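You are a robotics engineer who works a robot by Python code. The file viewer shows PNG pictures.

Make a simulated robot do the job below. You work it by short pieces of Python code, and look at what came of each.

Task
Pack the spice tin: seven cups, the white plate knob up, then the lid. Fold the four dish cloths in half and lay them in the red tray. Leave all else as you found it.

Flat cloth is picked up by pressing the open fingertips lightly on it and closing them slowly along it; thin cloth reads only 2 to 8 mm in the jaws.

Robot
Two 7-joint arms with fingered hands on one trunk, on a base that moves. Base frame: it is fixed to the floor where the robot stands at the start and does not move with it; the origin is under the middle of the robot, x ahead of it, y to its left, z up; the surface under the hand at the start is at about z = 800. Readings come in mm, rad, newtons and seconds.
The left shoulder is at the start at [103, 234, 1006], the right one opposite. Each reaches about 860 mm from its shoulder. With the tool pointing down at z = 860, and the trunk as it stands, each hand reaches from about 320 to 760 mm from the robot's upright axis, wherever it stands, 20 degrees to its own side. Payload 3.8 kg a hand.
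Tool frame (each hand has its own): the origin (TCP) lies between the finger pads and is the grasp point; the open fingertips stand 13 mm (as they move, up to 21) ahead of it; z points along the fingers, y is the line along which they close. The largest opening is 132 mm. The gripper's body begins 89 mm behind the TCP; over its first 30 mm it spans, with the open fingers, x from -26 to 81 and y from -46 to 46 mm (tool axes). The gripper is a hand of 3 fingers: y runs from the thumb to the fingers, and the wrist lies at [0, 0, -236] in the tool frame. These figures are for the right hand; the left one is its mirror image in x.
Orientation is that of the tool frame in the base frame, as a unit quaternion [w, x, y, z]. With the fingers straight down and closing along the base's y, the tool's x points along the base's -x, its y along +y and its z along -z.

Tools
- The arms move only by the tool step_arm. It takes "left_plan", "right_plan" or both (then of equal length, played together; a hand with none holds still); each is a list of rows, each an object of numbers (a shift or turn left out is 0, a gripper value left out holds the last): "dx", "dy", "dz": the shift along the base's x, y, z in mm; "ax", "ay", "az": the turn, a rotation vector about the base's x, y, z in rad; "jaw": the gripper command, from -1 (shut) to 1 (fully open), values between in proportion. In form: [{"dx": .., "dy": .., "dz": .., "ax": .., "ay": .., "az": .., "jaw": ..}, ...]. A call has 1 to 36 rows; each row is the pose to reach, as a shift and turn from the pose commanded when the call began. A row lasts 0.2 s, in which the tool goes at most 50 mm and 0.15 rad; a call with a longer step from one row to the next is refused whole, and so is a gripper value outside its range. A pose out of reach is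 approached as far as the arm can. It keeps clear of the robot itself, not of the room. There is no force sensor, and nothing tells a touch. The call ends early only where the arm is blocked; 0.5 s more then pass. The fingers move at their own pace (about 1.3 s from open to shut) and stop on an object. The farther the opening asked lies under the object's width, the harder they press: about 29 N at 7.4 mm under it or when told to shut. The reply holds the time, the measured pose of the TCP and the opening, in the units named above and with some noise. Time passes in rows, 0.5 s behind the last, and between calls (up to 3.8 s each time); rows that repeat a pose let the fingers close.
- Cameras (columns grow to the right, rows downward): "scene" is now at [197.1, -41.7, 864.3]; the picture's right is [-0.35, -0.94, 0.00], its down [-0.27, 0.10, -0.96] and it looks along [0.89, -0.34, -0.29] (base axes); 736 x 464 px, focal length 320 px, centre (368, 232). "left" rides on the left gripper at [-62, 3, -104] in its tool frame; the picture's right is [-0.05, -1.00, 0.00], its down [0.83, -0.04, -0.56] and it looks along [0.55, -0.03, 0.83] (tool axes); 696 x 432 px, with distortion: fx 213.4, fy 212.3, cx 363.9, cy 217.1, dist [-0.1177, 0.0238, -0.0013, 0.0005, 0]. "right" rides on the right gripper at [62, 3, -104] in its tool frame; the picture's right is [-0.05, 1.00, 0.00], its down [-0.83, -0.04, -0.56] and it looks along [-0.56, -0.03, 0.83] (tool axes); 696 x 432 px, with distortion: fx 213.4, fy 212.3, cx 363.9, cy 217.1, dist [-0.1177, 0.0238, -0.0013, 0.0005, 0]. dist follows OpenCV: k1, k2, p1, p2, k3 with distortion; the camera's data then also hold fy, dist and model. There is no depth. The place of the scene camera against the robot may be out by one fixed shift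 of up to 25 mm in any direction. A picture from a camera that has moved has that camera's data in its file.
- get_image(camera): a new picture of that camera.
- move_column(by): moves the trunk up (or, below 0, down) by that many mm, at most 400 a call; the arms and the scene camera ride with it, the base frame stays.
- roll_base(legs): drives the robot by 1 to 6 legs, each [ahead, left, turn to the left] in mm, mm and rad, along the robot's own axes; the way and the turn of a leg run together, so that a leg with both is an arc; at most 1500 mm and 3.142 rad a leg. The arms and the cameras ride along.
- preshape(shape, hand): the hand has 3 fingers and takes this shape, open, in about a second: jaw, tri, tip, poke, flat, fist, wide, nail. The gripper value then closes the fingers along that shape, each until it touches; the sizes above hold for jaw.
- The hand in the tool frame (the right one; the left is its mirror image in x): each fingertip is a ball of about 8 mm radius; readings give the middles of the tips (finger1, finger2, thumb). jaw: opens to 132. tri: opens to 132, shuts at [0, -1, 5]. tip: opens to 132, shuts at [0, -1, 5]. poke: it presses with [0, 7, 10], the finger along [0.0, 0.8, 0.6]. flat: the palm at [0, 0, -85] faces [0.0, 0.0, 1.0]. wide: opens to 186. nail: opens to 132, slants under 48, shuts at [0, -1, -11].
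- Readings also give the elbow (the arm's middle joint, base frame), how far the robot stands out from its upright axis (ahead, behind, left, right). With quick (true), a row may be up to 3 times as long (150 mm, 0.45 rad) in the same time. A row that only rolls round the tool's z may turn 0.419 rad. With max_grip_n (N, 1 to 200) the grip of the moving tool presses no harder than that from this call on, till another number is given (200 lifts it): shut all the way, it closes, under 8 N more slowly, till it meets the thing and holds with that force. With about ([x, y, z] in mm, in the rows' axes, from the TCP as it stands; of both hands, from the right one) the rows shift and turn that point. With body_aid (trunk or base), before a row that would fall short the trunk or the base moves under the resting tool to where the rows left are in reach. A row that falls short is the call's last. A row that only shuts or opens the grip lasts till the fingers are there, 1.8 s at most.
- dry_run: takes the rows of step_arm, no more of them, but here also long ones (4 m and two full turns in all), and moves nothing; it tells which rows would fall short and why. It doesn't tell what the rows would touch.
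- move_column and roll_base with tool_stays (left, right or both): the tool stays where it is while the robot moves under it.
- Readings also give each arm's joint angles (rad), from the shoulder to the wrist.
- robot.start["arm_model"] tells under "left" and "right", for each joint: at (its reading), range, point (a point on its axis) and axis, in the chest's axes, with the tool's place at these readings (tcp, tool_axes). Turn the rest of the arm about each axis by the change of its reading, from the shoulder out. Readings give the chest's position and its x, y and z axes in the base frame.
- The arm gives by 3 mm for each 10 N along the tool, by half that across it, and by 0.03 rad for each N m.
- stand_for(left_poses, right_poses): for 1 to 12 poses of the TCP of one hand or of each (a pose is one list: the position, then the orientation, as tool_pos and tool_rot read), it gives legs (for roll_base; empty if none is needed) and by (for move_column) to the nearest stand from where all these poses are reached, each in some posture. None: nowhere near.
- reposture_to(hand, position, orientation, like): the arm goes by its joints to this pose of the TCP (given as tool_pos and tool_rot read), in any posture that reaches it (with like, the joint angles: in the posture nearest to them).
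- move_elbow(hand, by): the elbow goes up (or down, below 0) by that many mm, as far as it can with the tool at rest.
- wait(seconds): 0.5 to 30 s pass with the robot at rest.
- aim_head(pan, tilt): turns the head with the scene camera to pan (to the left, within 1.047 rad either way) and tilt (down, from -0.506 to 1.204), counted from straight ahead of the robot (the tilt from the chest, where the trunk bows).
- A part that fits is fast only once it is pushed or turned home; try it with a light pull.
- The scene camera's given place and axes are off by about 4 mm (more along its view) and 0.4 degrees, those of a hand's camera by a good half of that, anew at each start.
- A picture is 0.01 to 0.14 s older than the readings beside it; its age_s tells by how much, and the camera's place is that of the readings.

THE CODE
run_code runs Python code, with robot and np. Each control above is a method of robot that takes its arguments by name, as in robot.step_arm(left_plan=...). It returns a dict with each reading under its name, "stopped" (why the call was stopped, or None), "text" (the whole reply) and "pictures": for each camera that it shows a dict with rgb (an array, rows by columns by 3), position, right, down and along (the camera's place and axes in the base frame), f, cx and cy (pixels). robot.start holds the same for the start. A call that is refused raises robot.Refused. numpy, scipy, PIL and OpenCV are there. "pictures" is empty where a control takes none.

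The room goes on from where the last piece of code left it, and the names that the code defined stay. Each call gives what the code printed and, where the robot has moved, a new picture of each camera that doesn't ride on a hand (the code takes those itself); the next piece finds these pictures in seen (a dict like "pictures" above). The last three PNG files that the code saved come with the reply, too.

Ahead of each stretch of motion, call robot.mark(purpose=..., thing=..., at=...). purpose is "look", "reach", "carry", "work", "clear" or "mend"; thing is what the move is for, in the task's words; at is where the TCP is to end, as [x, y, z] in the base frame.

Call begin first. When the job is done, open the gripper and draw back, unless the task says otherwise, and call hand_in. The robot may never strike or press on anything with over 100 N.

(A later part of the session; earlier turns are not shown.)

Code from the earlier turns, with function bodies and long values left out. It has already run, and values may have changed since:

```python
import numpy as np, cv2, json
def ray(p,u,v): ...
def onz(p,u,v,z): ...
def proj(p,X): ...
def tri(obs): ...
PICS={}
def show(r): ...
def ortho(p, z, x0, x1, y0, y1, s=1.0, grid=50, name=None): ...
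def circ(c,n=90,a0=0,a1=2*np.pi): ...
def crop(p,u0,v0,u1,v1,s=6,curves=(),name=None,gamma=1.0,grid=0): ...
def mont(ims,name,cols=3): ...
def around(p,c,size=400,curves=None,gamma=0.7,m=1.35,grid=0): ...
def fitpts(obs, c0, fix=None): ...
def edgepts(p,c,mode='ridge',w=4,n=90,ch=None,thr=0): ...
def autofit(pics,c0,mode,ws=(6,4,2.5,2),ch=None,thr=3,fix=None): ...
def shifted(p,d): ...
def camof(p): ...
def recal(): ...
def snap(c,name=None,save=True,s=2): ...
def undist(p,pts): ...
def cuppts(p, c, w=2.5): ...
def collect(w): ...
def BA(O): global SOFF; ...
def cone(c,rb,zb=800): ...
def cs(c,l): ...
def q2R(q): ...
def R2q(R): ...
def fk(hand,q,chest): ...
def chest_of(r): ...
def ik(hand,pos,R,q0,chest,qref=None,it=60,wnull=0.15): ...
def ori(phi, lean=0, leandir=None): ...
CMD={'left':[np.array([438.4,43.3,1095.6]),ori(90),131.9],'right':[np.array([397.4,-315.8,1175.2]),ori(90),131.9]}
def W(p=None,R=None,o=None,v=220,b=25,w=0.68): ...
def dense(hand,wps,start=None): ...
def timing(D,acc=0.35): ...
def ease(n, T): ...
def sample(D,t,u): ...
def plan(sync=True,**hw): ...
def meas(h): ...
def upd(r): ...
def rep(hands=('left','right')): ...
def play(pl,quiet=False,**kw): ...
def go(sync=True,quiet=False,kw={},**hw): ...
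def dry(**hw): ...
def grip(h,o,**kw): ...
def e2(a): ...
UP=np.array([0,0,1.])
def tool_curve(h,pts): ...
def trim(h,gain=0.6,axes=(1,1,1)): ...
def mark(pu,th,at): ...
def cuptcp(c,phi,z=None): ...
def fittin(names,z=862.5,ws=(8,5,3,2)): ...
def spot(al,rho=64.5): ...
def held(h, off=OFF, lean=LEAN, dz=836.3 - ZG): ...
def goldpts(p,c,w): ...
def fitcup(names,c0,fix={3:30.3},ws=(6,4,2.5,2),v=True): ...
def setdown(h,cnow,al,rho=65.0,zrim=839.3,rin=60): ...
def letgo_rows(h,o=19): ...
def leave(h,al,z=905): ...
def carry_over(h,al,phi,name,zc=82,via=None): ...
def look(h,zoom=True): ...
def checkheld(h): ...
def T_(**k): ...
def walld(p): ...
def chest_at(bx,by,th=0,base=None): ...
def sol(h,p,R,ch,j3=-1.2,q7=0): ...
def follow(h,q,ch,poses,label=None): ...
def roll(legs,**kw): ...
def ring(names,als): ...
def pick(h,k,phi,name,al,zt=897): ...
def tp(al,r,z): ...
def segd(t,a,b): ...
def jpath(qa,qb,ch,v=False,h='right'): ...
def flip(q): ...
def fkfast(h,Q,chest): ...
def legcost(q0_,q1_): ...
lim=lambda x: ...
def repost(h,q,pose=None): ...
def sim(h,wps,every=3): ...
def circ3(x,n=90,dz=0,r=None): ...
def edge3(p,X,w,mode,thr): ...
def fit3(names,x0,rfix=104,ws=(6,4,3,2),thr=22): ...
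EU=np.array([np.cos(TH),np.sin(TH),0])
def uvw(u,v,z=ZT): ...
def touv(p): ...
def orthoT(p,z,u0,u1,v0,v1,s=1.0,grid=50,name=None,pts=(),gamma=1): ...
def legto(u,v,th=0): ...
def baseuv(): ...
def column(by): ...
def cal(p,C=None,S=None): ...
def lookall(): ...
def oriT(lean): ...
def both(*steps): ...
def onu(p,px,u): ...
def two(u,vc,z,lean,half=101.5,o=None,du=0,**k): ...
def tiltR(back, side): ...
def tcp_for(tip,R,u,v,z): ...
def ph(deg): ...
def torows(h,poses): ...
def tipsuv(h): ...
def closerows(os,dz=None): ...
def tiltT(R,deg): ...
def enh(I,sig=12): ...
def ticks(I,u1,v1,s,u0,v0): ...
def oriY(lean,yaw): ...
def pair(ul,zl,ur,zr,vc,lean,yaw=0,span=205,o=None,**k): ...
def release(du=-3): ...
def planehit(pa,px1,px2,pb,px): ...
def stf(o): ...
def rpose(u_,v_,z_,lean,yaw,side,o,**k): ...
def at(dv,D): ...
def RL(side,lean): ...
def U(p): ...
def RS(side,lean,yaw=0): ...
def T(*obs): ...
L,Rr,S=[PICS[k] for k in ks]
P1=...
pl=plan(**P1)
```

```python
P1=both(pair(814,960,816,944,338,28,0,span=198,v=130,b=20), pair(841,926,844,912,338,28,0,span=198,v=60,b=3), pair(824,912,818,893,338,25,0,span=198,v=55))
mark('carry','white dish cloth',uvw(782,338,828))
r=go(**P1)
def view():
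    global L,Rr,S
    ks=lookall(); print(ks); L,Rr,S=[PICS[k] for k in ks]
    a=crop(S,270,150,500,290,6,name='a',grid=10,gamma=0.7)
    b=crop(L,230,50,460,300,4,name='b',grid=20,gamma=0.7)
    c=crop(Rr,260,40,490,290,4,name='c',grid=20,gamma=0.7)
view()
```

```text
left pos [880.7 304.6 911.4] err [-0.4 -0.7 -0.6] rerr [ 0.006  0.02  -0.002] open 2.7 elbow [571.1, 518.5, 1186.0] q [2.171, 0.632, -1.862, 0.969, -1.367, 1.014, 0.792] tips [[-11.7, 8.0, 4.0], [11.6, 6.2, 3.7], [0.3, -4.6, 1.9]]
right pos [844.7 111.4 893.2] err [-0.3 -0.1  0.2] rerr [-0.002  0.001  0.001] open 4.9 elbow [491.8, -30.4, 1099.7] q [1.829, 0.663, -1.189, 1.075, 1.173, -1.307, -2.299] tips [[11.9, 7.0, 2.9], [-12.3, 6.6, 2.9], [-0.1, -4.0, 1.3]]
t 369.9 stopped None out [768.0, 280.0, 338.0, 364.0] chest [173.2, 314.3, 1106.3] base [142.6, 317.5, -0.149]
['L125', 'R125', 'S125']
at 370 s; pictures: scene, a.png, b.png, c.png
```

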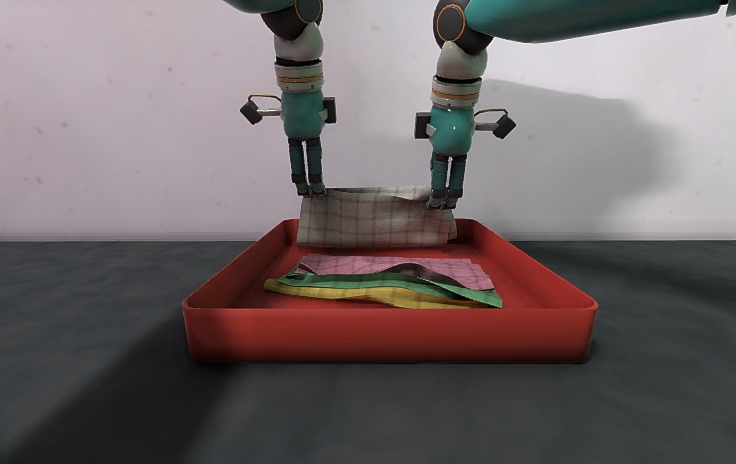

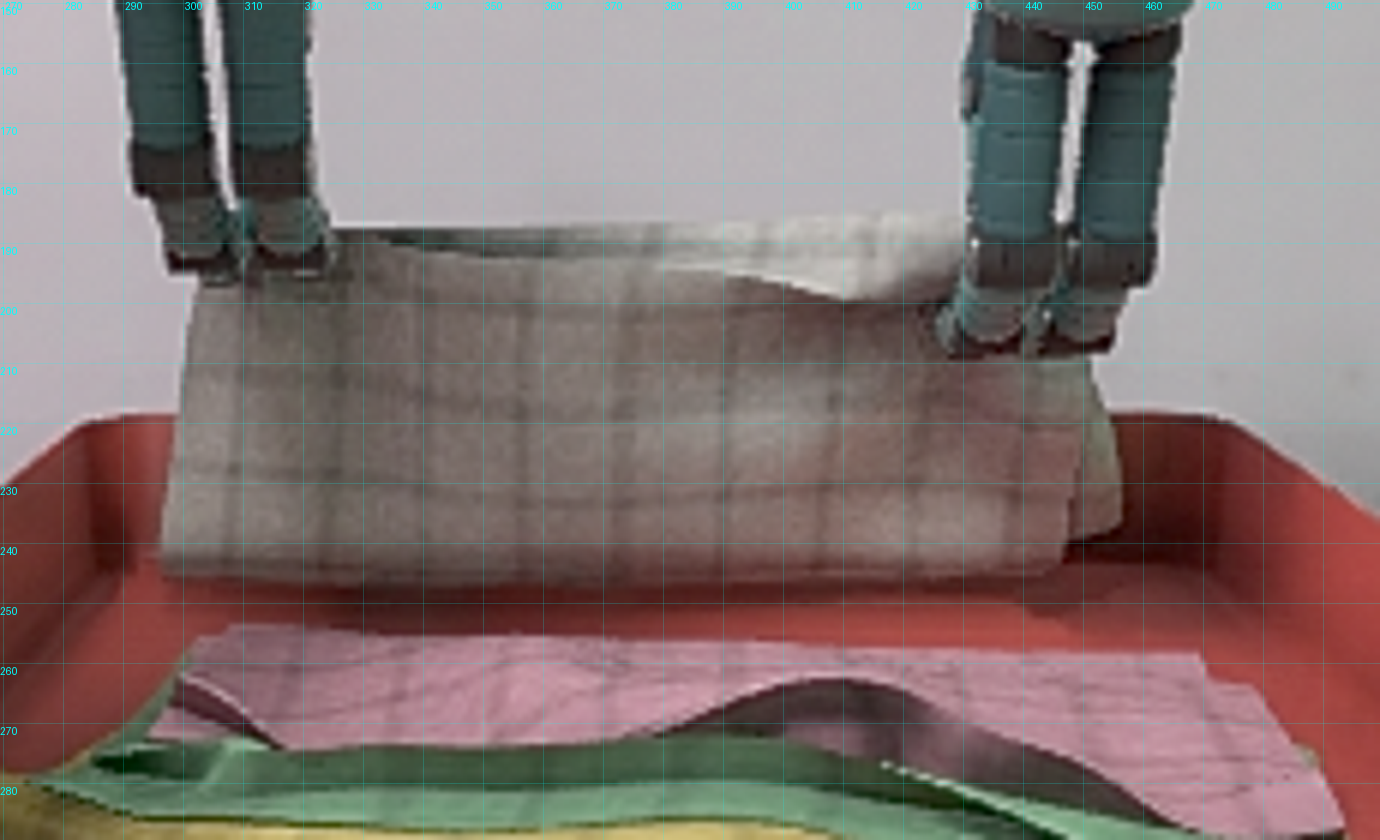

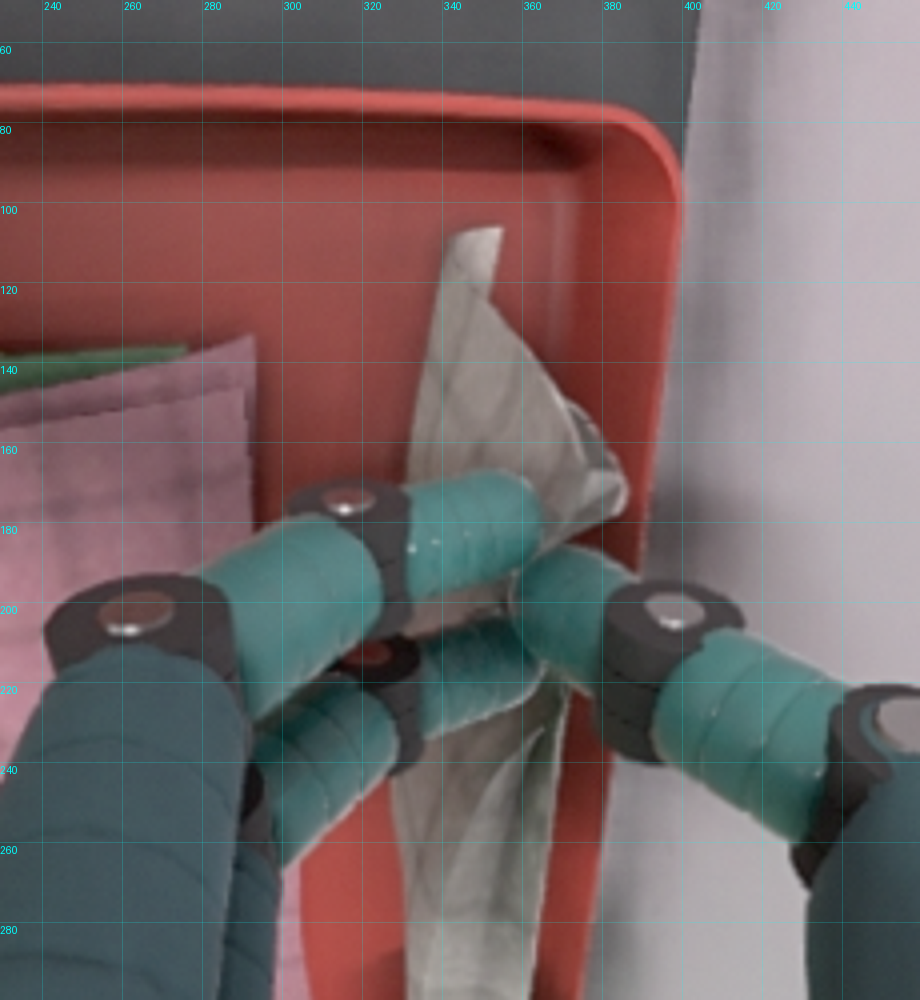

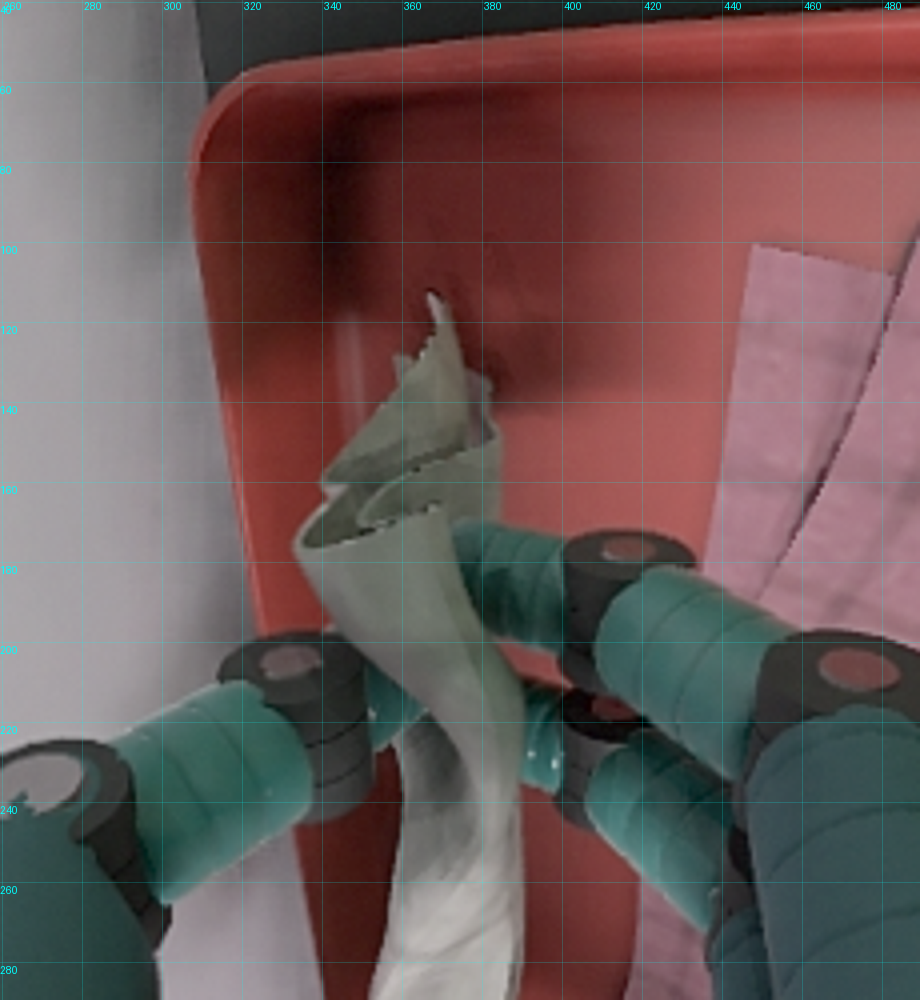

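```python
print('nearL',U(onz(L,355,106,803)),'nearR',U(onz(Rr,358,128,803)),'farR',T((S,454.6,236.5),(Rr,366.5,112)))
b=crop(L,325,95,395,185,11,name='b',grid=10,gamma=0.7)
```

```text
nearL [859. 477. 803.] nearR [865. 218. 803.] farR (array([848., 202., 821.]), array([0.6, 0.6]))
at 370 s; pictures: b.png
```

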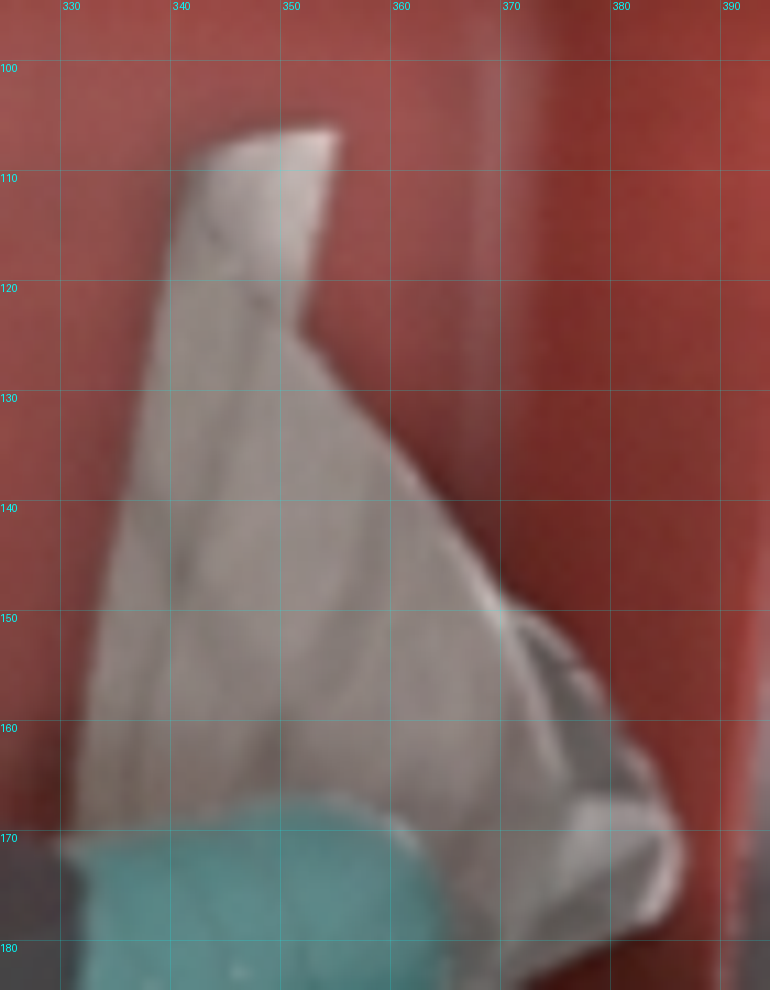

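```python
P2=both(pair(830,904,836,874,337,24,0,span=197,v=45,b=2), pair(812,884,824,858,336,22,0,span=197,v=45))
pl=plan(**P2)
for a,b in zip(pl['left'],pl['right']): print(U(a[0]),U(b[0]),round(np.linalg.norm(a[0]-b[0])))
rows=[(828,908,829,883,25),(831,903,837,875,24),(829,898,836,869,24),(821,890,831,862,23),(812,883,824,857,22)]
pl={h:[] for h in('left','right')}
for ul,zl,ur,zr,le in rows:
    q=pair(ul,zl,ur,zr,336.5,le,0,span=197)
    for h in pl: pl[h].append((q[h]['p'],q[h]['R'],1.5))
r=play(pl)
view()
```

```text
[827. 436. 909.] [822. 240. 889.] 197
[829. 434. 903.] [828. 240. 883.] 196
[824. 434. 897.] [834. 240. 876.] 196
[819. 434. 892.] [832. 239. 869.] 196
[814. 434. 887.] [827. 239. 862.] 197
[812. 433. 884.] [824. 239. 858.] 197
left pos [869.2 303.6 882.3] err [ 0.4 -1.  -0.7] rerr [ 0.005  0.02  -0.003] open 2.7 elbow [570.1, 509.9, 1170.7] q [2.129, 0.614, -1.861, 0.965, -1.354, 1.021, 0.791] tips [[-11.7, 8.0, 4.0], [11.6, 6.2, 3.7], [0.3, -4.6, 1.9]]
right pos [850.7 111.5 856.7] err [-0.2  1.3 -0.3] rerr [-0.003 -0.001  0.003] open 4.9 elbow [494.8, -12.2, 1082.4] q [1.798, 0.59, -1.189, 0.925, 1.189, -1.274, -2.384] tips [[11.9, 7.0, 2.9], [-12.3, 6.6, 2.9], [-0.1, -4.0, 1.3]]
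t 371.7 stopped None out [769.0, 280.0, 336.0, 344.0] chest [173.1, 314.4, 1106.3] base [142.6, 317.6, -0.149]
['L126', 'R126', 'S126']
at 372 s; pictures: scene, a.png, b.png, c.png
```

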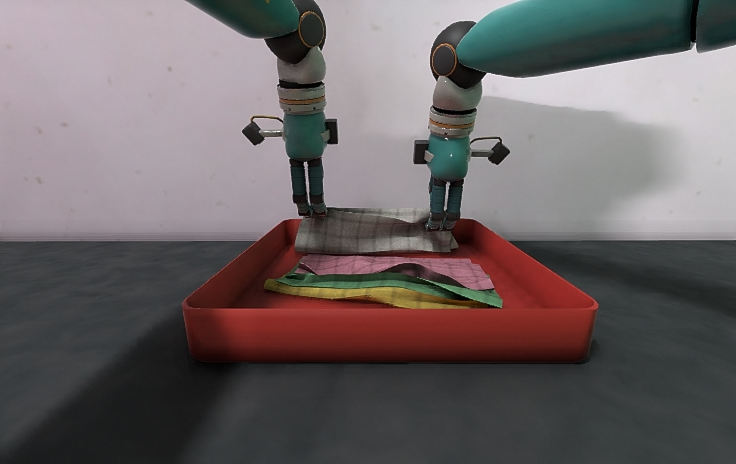

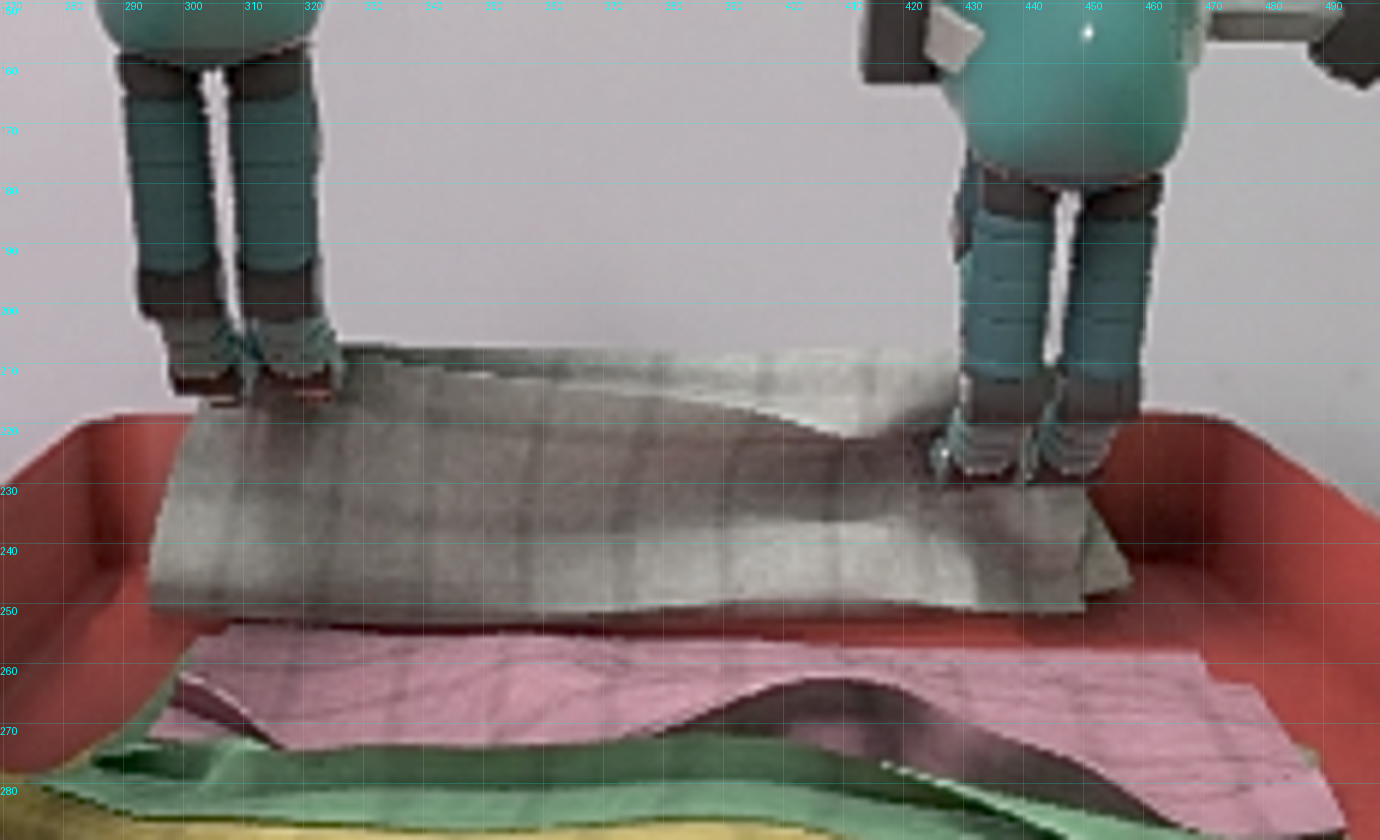

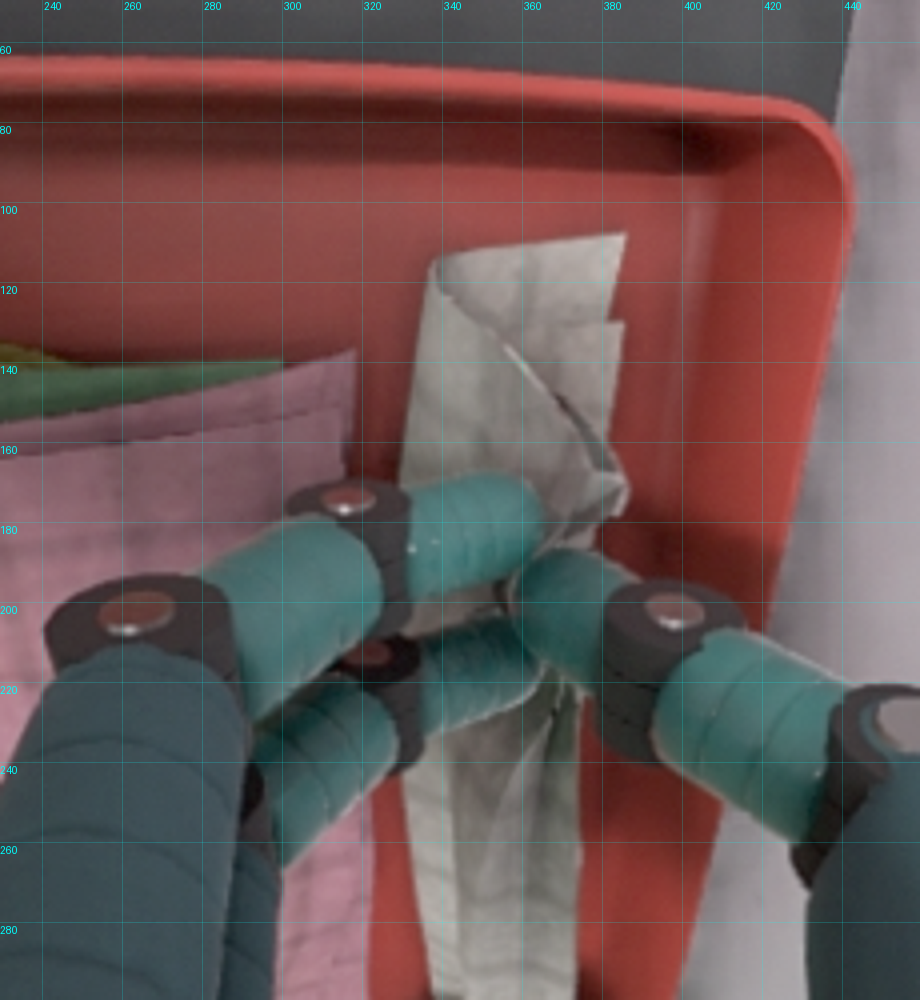

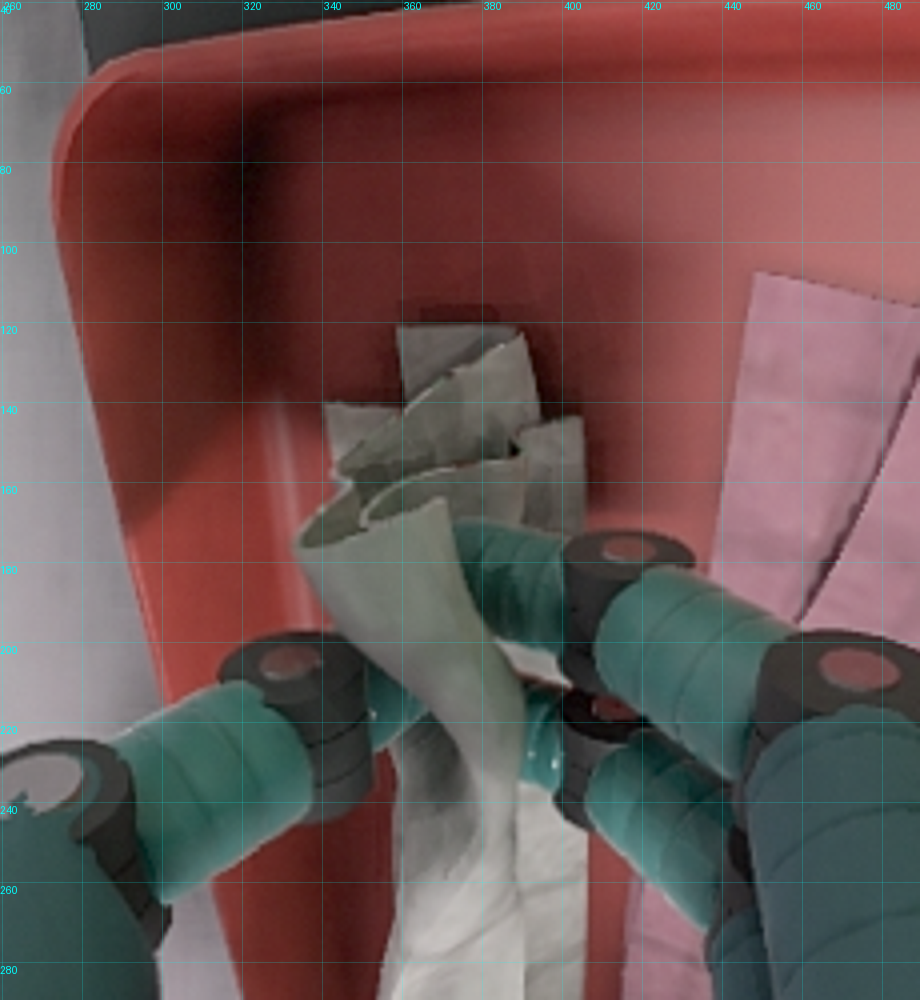

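```python
nl,fl,nr,fr=U(onz(L,386,107.5,803)),U(onz(L,385.3,130,805)),U(onz(Rr,341,140,803)),U(onz(Rr,358.7,121,803))
print(nl,fl,nr,fr,np.linalg.norm(nl-fl),np.linalg.norm(nr-fr))
print('bottom bend L',T((S,294.5,250.5),(L,337.5,115)),'R near bend',T((S,450,251.5),(Rr,405,143.5)),'R far bend',T((S,458,246),(Rr,390,122.5)))
print(tipsuv('left'),tipsuv('right'))
```

```text
[858. 477. 803.] [858. 459. 805.] [865. 218. 803.] [849. 204. 803.] 18.110770276274835 21.2602916254693
bottom bend L (array([816., 471., 807.]), array([0.8, 0.8])) R near bend (array([815., 218., 806.]), array([0.1, 0.1])) R far bend (array([823., 203., 812.]), array([0.2, 0.2]))
[[806.5018 444.729  875.7337]
 [808.0077 421.4231 876.6205]
 [817.4957 432.6867 882.1594]] [[818.2694 228.4032 851.4088]
 [818.5646 252.6045 851.5019]
 [827.8229 240.4463 856.9993]]
at 372 s; pictures: none, as the robot has not moved
```

```python
rows=[(801,875,817,853,21),(788,864,808,847,20),(775,852,799,841,18),(765,841,791,835,16),(758,833,786,829,15)]
pl={h:[] for h in('left','right')}
for ul,zl,ur,zr,le in rows:
    q=pair(ul,zl,ur,zr,336,le,0,span=197)
    for h in pl: pl[h].append((q[h]['p'],q[h]['R'],1.5))
r=play(pl)
def view():
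    global L,Rr,S
    ks=lookall(); print(ks); L,Rr,S=[PICS[k] for k in ks]
    a=crop(S,270,190,510,310,6,name='a',grid=10,gamma=0.7)
    b=crop(L,250,70,530,310,4,name='b',grid=20,gamma=0.7)
    c=crop(Rr,220,70,500,310,4,name='c',grid=20,gamma=0.7)
view()
```

```text
left pos [815.2 310.2 832. ] err [-0.2 -2.2 -1. ] rerr [ 0.002  0.017 -0.003] open 2.7 elbow [573.9, 530.8, 1167.5] q [2.112, 0.656, -1.916, 1.145, -1.325, 1.0, 0.885] tips [[-11.7, 8.0, 4.0], [11.6, 6.2, 3.7], [0.3, -4.6, 1.9]]
right pos [813.8 114.7 827.2] err [ 0.6 -0.8 -1.8] rerr [-0.003  0.     0.002] open 4.9 elbow [492.7, -21.3, 1071.9] q [1.768, 0.614, -1.215, 0.998, 1.271, -1.339, -2.356] tips [[11.9, 7.0, 2.9], [-12.3, 6.6, 2.9], [-0.1, -4.0, 1.3]]
t 373.3 stopped None out [737.0, 280.0, 351.0, 353.0] chest [173.4, 314.4, 1105.9] base [142.6, 317.6, -0.149]
['L127', 'R127', 'S127']
at 373 s; pictures: scene, a.png, b.png, c.png
```

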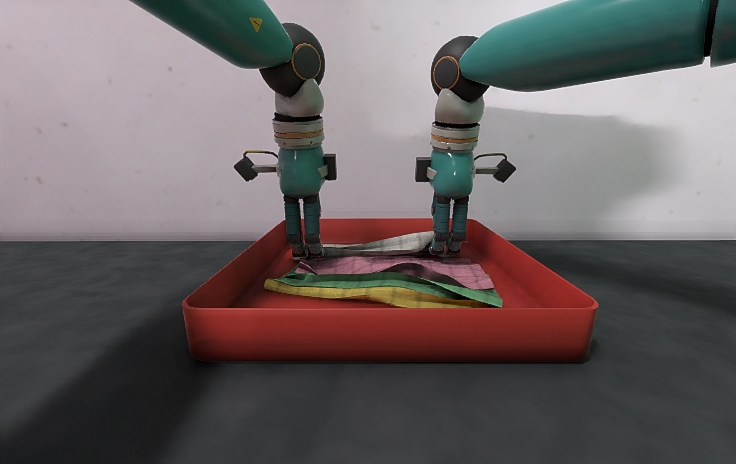

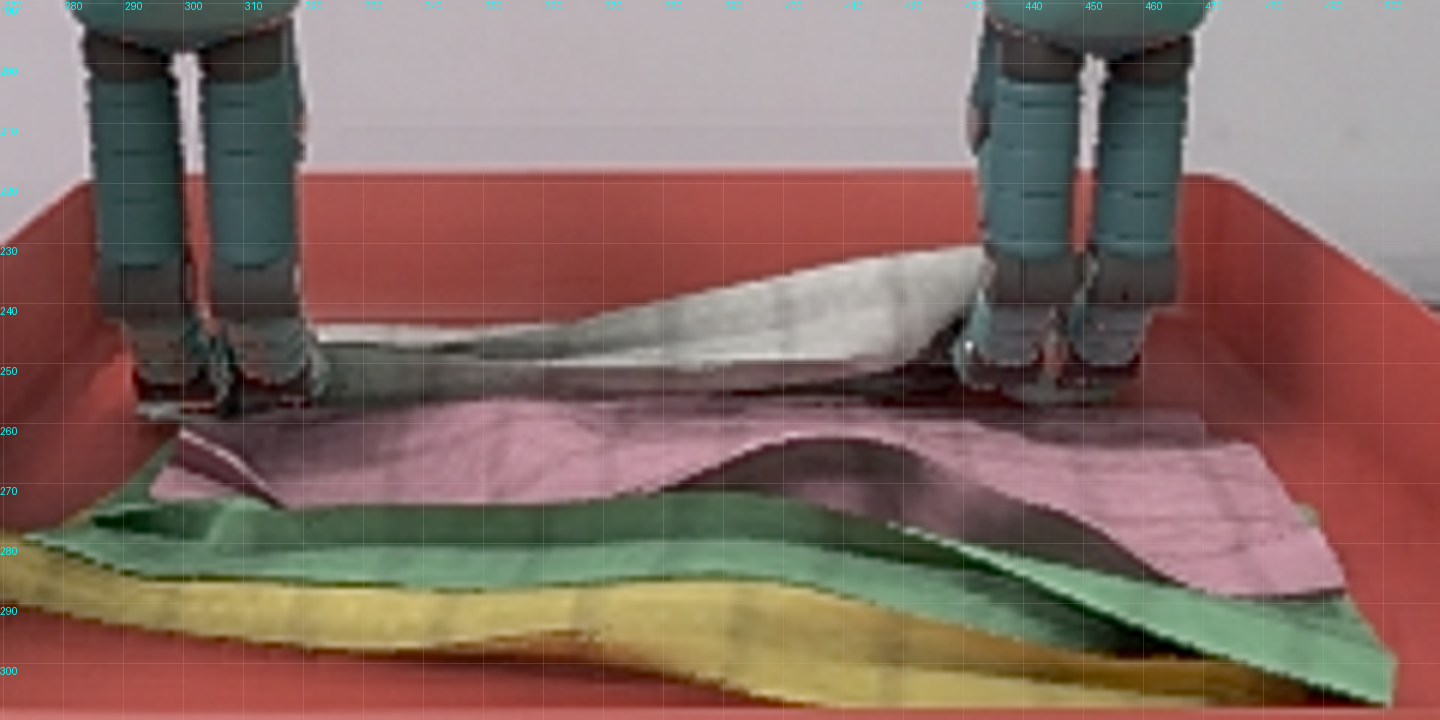

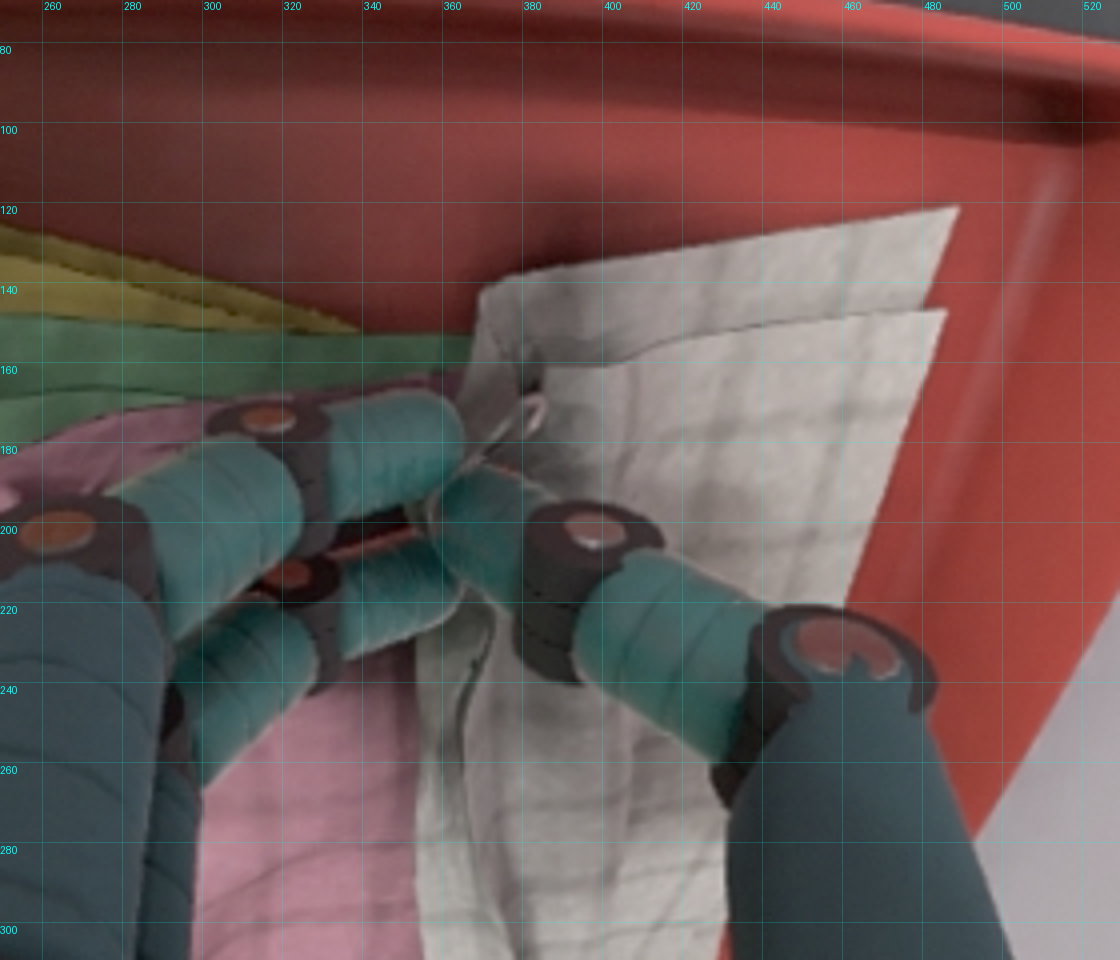

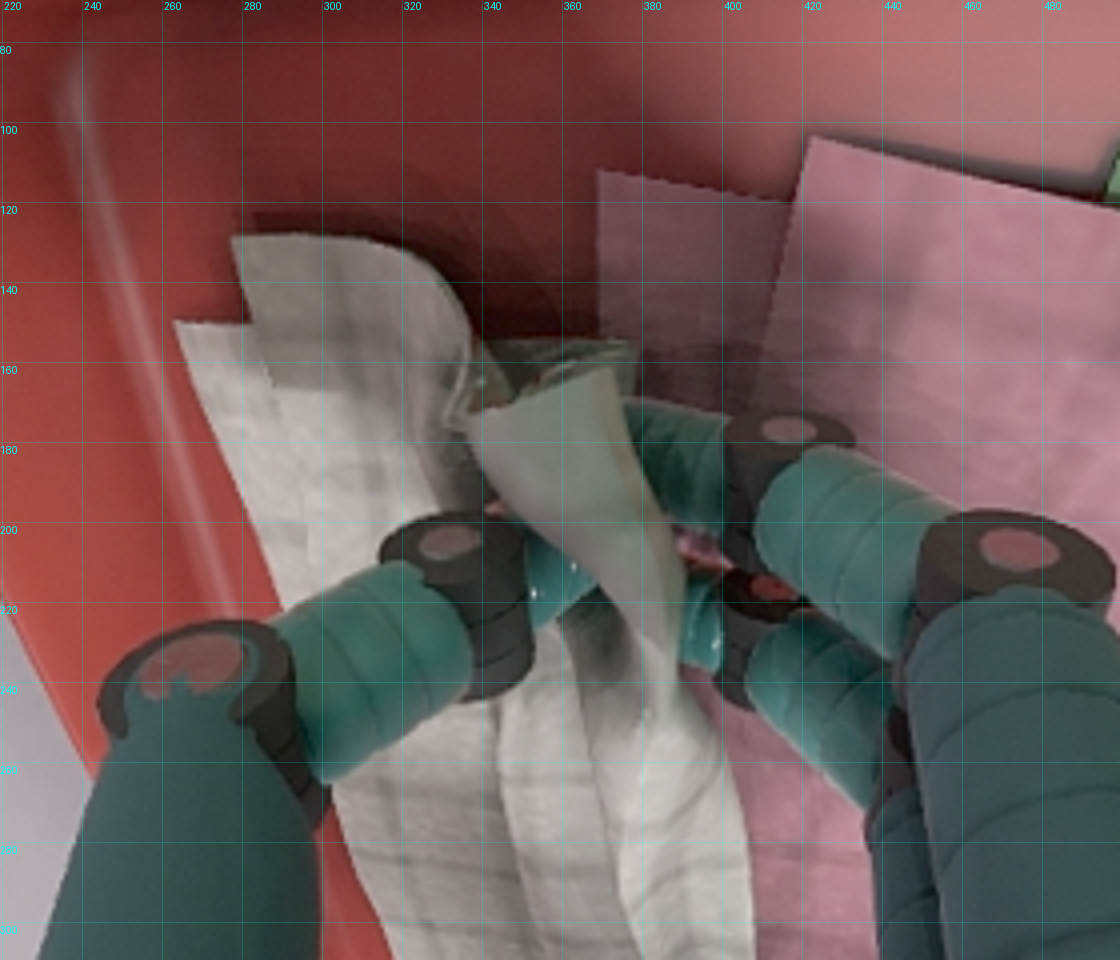

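```python
mark('clear','white dish cloth',uvw(745,336,870))
pl={'left':[(CMD['left'][0]+EU*du+UP*dz,oriY(le,0),o) for du,dz,o,le in [(-2,0,12,14),(-5,1.5,20,11),(-8,3,25,8),(-10,8,28,8)]],
    'right':[(CMD['right'][0]+EU*du+UP*dz,oriY(le,0),o) for du,dz,o,le in [(-3,0,12,14),(-8,2,24,11),(-14,4,36,8),(-20,7,46,6)]]}
r=play(pl)
view(); print(tipsuv('left'),tipsuv('right'))
```

```text
left pos [803.7 311.7 840.1] err [-1.8 -2.2 -0.9] rerr [ 0.002  0.013 -0.001] open 26.6 elbow [574.6, 524.3, 1161.6] q [2.096, 0.627, -1.864, 1.035, -1.216, 1.141, 0.763] tips [[-11.8, 21.6, 4.8], [12.2, 22.2, 5.9], [0.0, -23.2, 4.2]]
right pos [791.8 119.3 836.3] err [-1.7  0.8  0.3] rerr [-0.005 -0.001  0.002] open 44.2 elbow [498.1, -3.5, 1079.9] q [1.798, 0.571, -1.185, 0.885, 1.374, -1.473, -2.443] tips [[11.8, 29.7, 5.1], [-11.7, 30.1, 5.5], [-0.2, -31.6, 3.7]]
t 374.5 stopped None out [737.0, 280.0, 343.0, 339.0] chest [173.3, 314.3, 1105.9] base [142.6, 317.6, -0.149]
['L128', 'R128', 'S128']
[[725.743  442.8063 832.6145]
 [725.2611 418.8066 831.4513]
 [770.0978 430.9606 838.8571]] [[735.2609 227.1409 828.1206]
 [734.8647 250.638  827.571 ]
 [796.042  239.2841 835.9858]]
at 375 s; pictures: scene, a.png, b.png, c.png
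```

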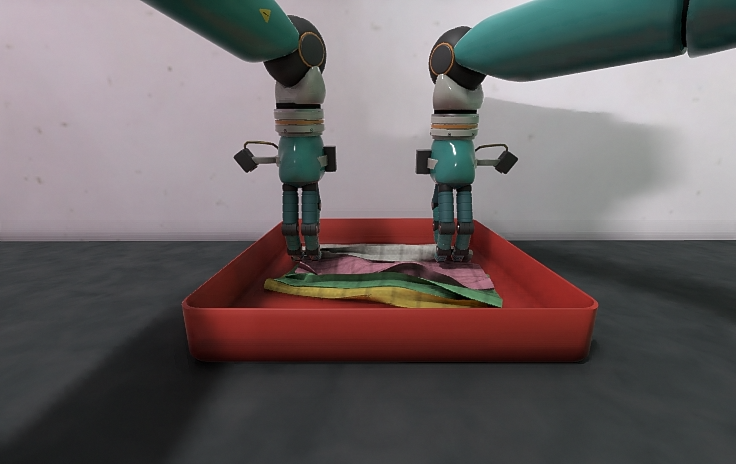

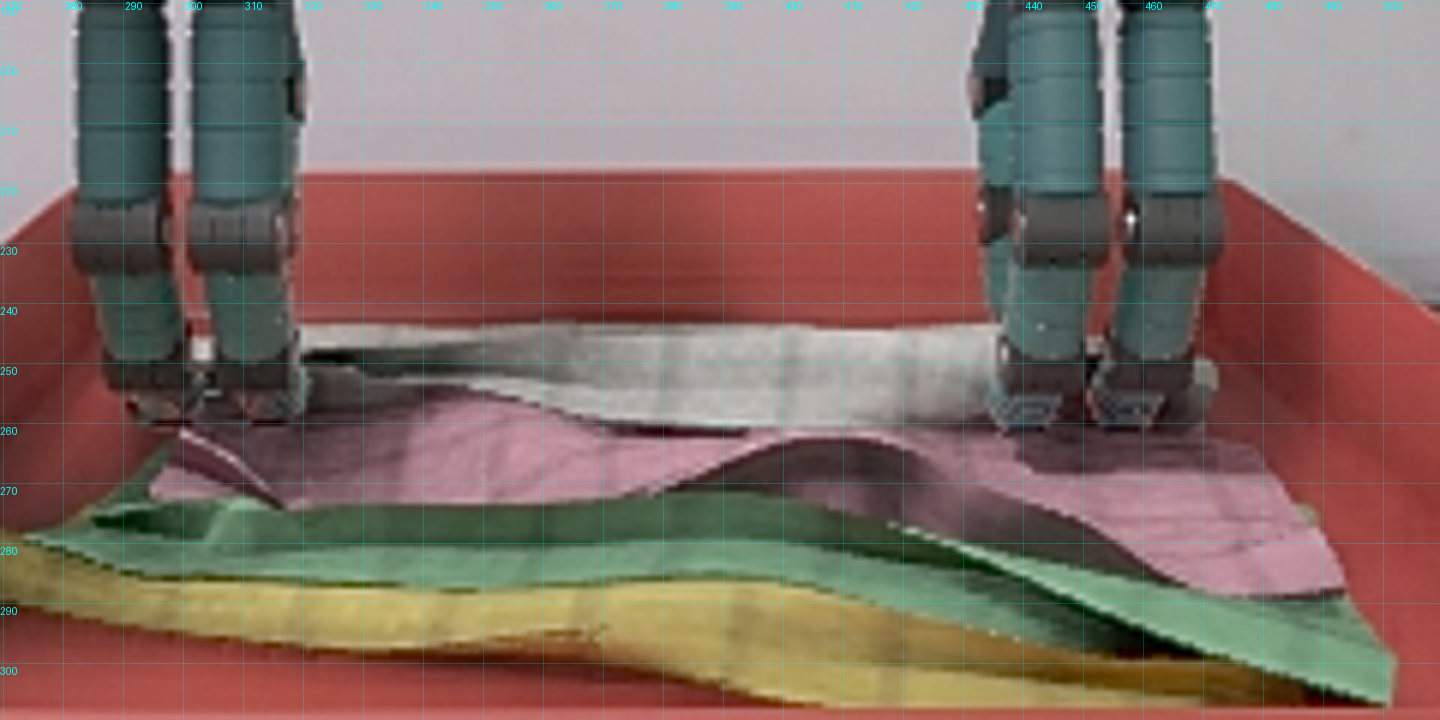

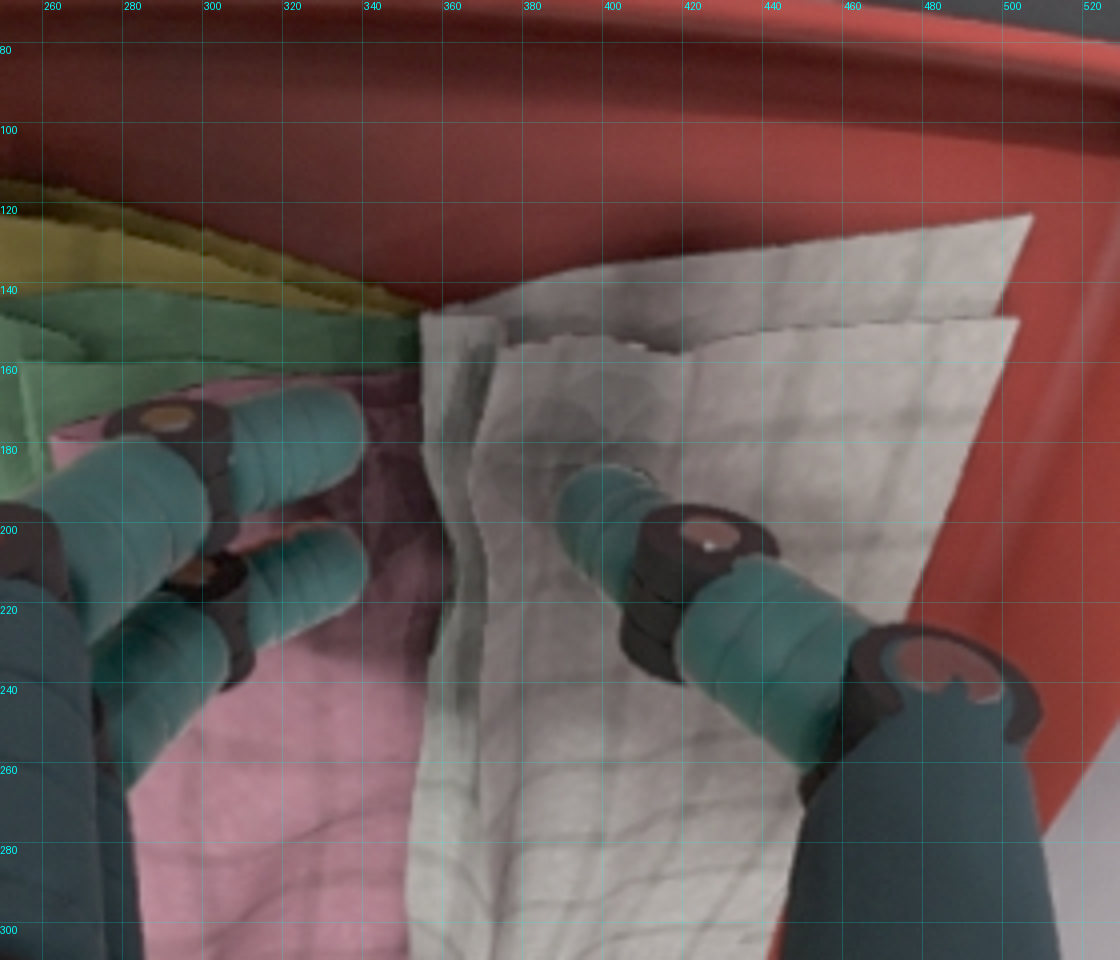

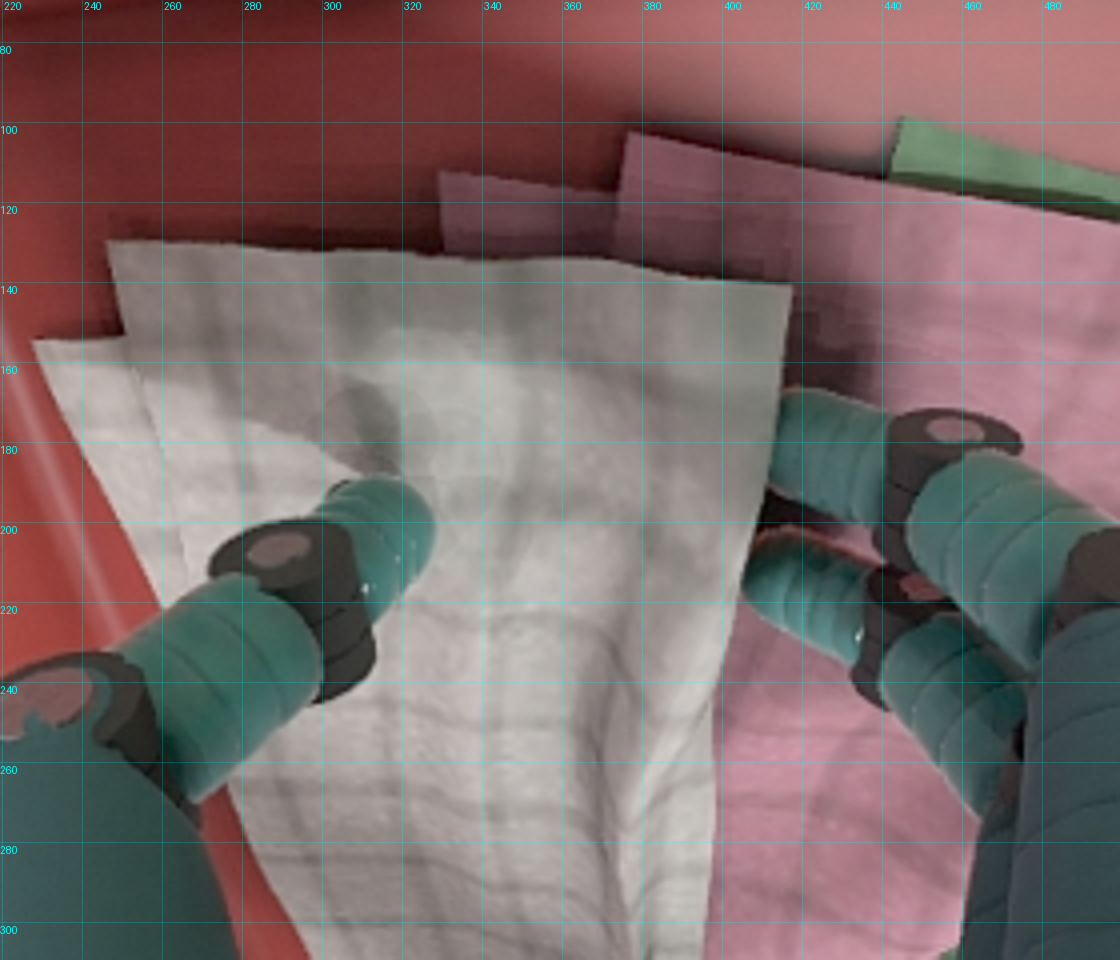

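```python
pL=CMD['left'][0]; pR=CMD['right'][0]
pl={'left':[(pL+EU*du+UP*dz,oriY(le,0),o) for du,dz,o,le in [(-1,5,30,8),(-3,14,34,8),(-8,30,42,9),(-15,52,52,10),(-22,70,60,11)]],
    'right':[(pR+EU*du+UP*dz,oriY(le,0),o) for du,dz,o,le in [(-6,2,52,6),(-12,9,58,6),(-18,26,62,7),(-28,52,62,9),(-38,74,62,11)]]}
r=play(pl)
ks=lookall(); print(ks); L,Rr,S=[PICS[k] for k in ks]
a=crop(S,250,200,520,320,6,name='a',grid=10,gamma=0.7)
b=crop(L,180,70,520,340,4,name='b',grid=20,gamma=0.7)
c=crop(Rr,220,60,560,340,4,name='c',grid=20,gamma=0.7)
```

```text
left pos [783.  314.1 912. ] err [-0.8 -3.2  1. ] rerr [0.002 0.016 0.001] open 58.4 elbow [561.3, 550.7, 1216.7] q [2.238, 0.754, -1.857, 1.269, -1.243, 1.168, 0.894] tips [[-11.9, 36.9, 5.0], [11.7, 37.2, 6.0], [-0.1, -39.2, 4.5]]
right pos [755.1 124.1 909.9] err [-0.8 -0.2 -0.1] rerr [-0.003 -0.001  0.003] open 61.7 elbow [480.6, -58.9, 1113.9] q [1.838, 0.764, -1.152, 1.304, 1.375, -1.559, -2.208] tips [[13.0, 38.8, 5.0], [-12.0, 38.5, 5.3], [0.1, -39.7, 4.3]]
t 376.0 stopped None out [698.0, 280.0, 370.0, 394.0] chest [173.0, 314.4, 1106.6] base [142.6, 317.6, -0.149]
['L129', 'R129', 'S129']
at 376 s; pictures: scene, a.png, b.png, c.png
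```

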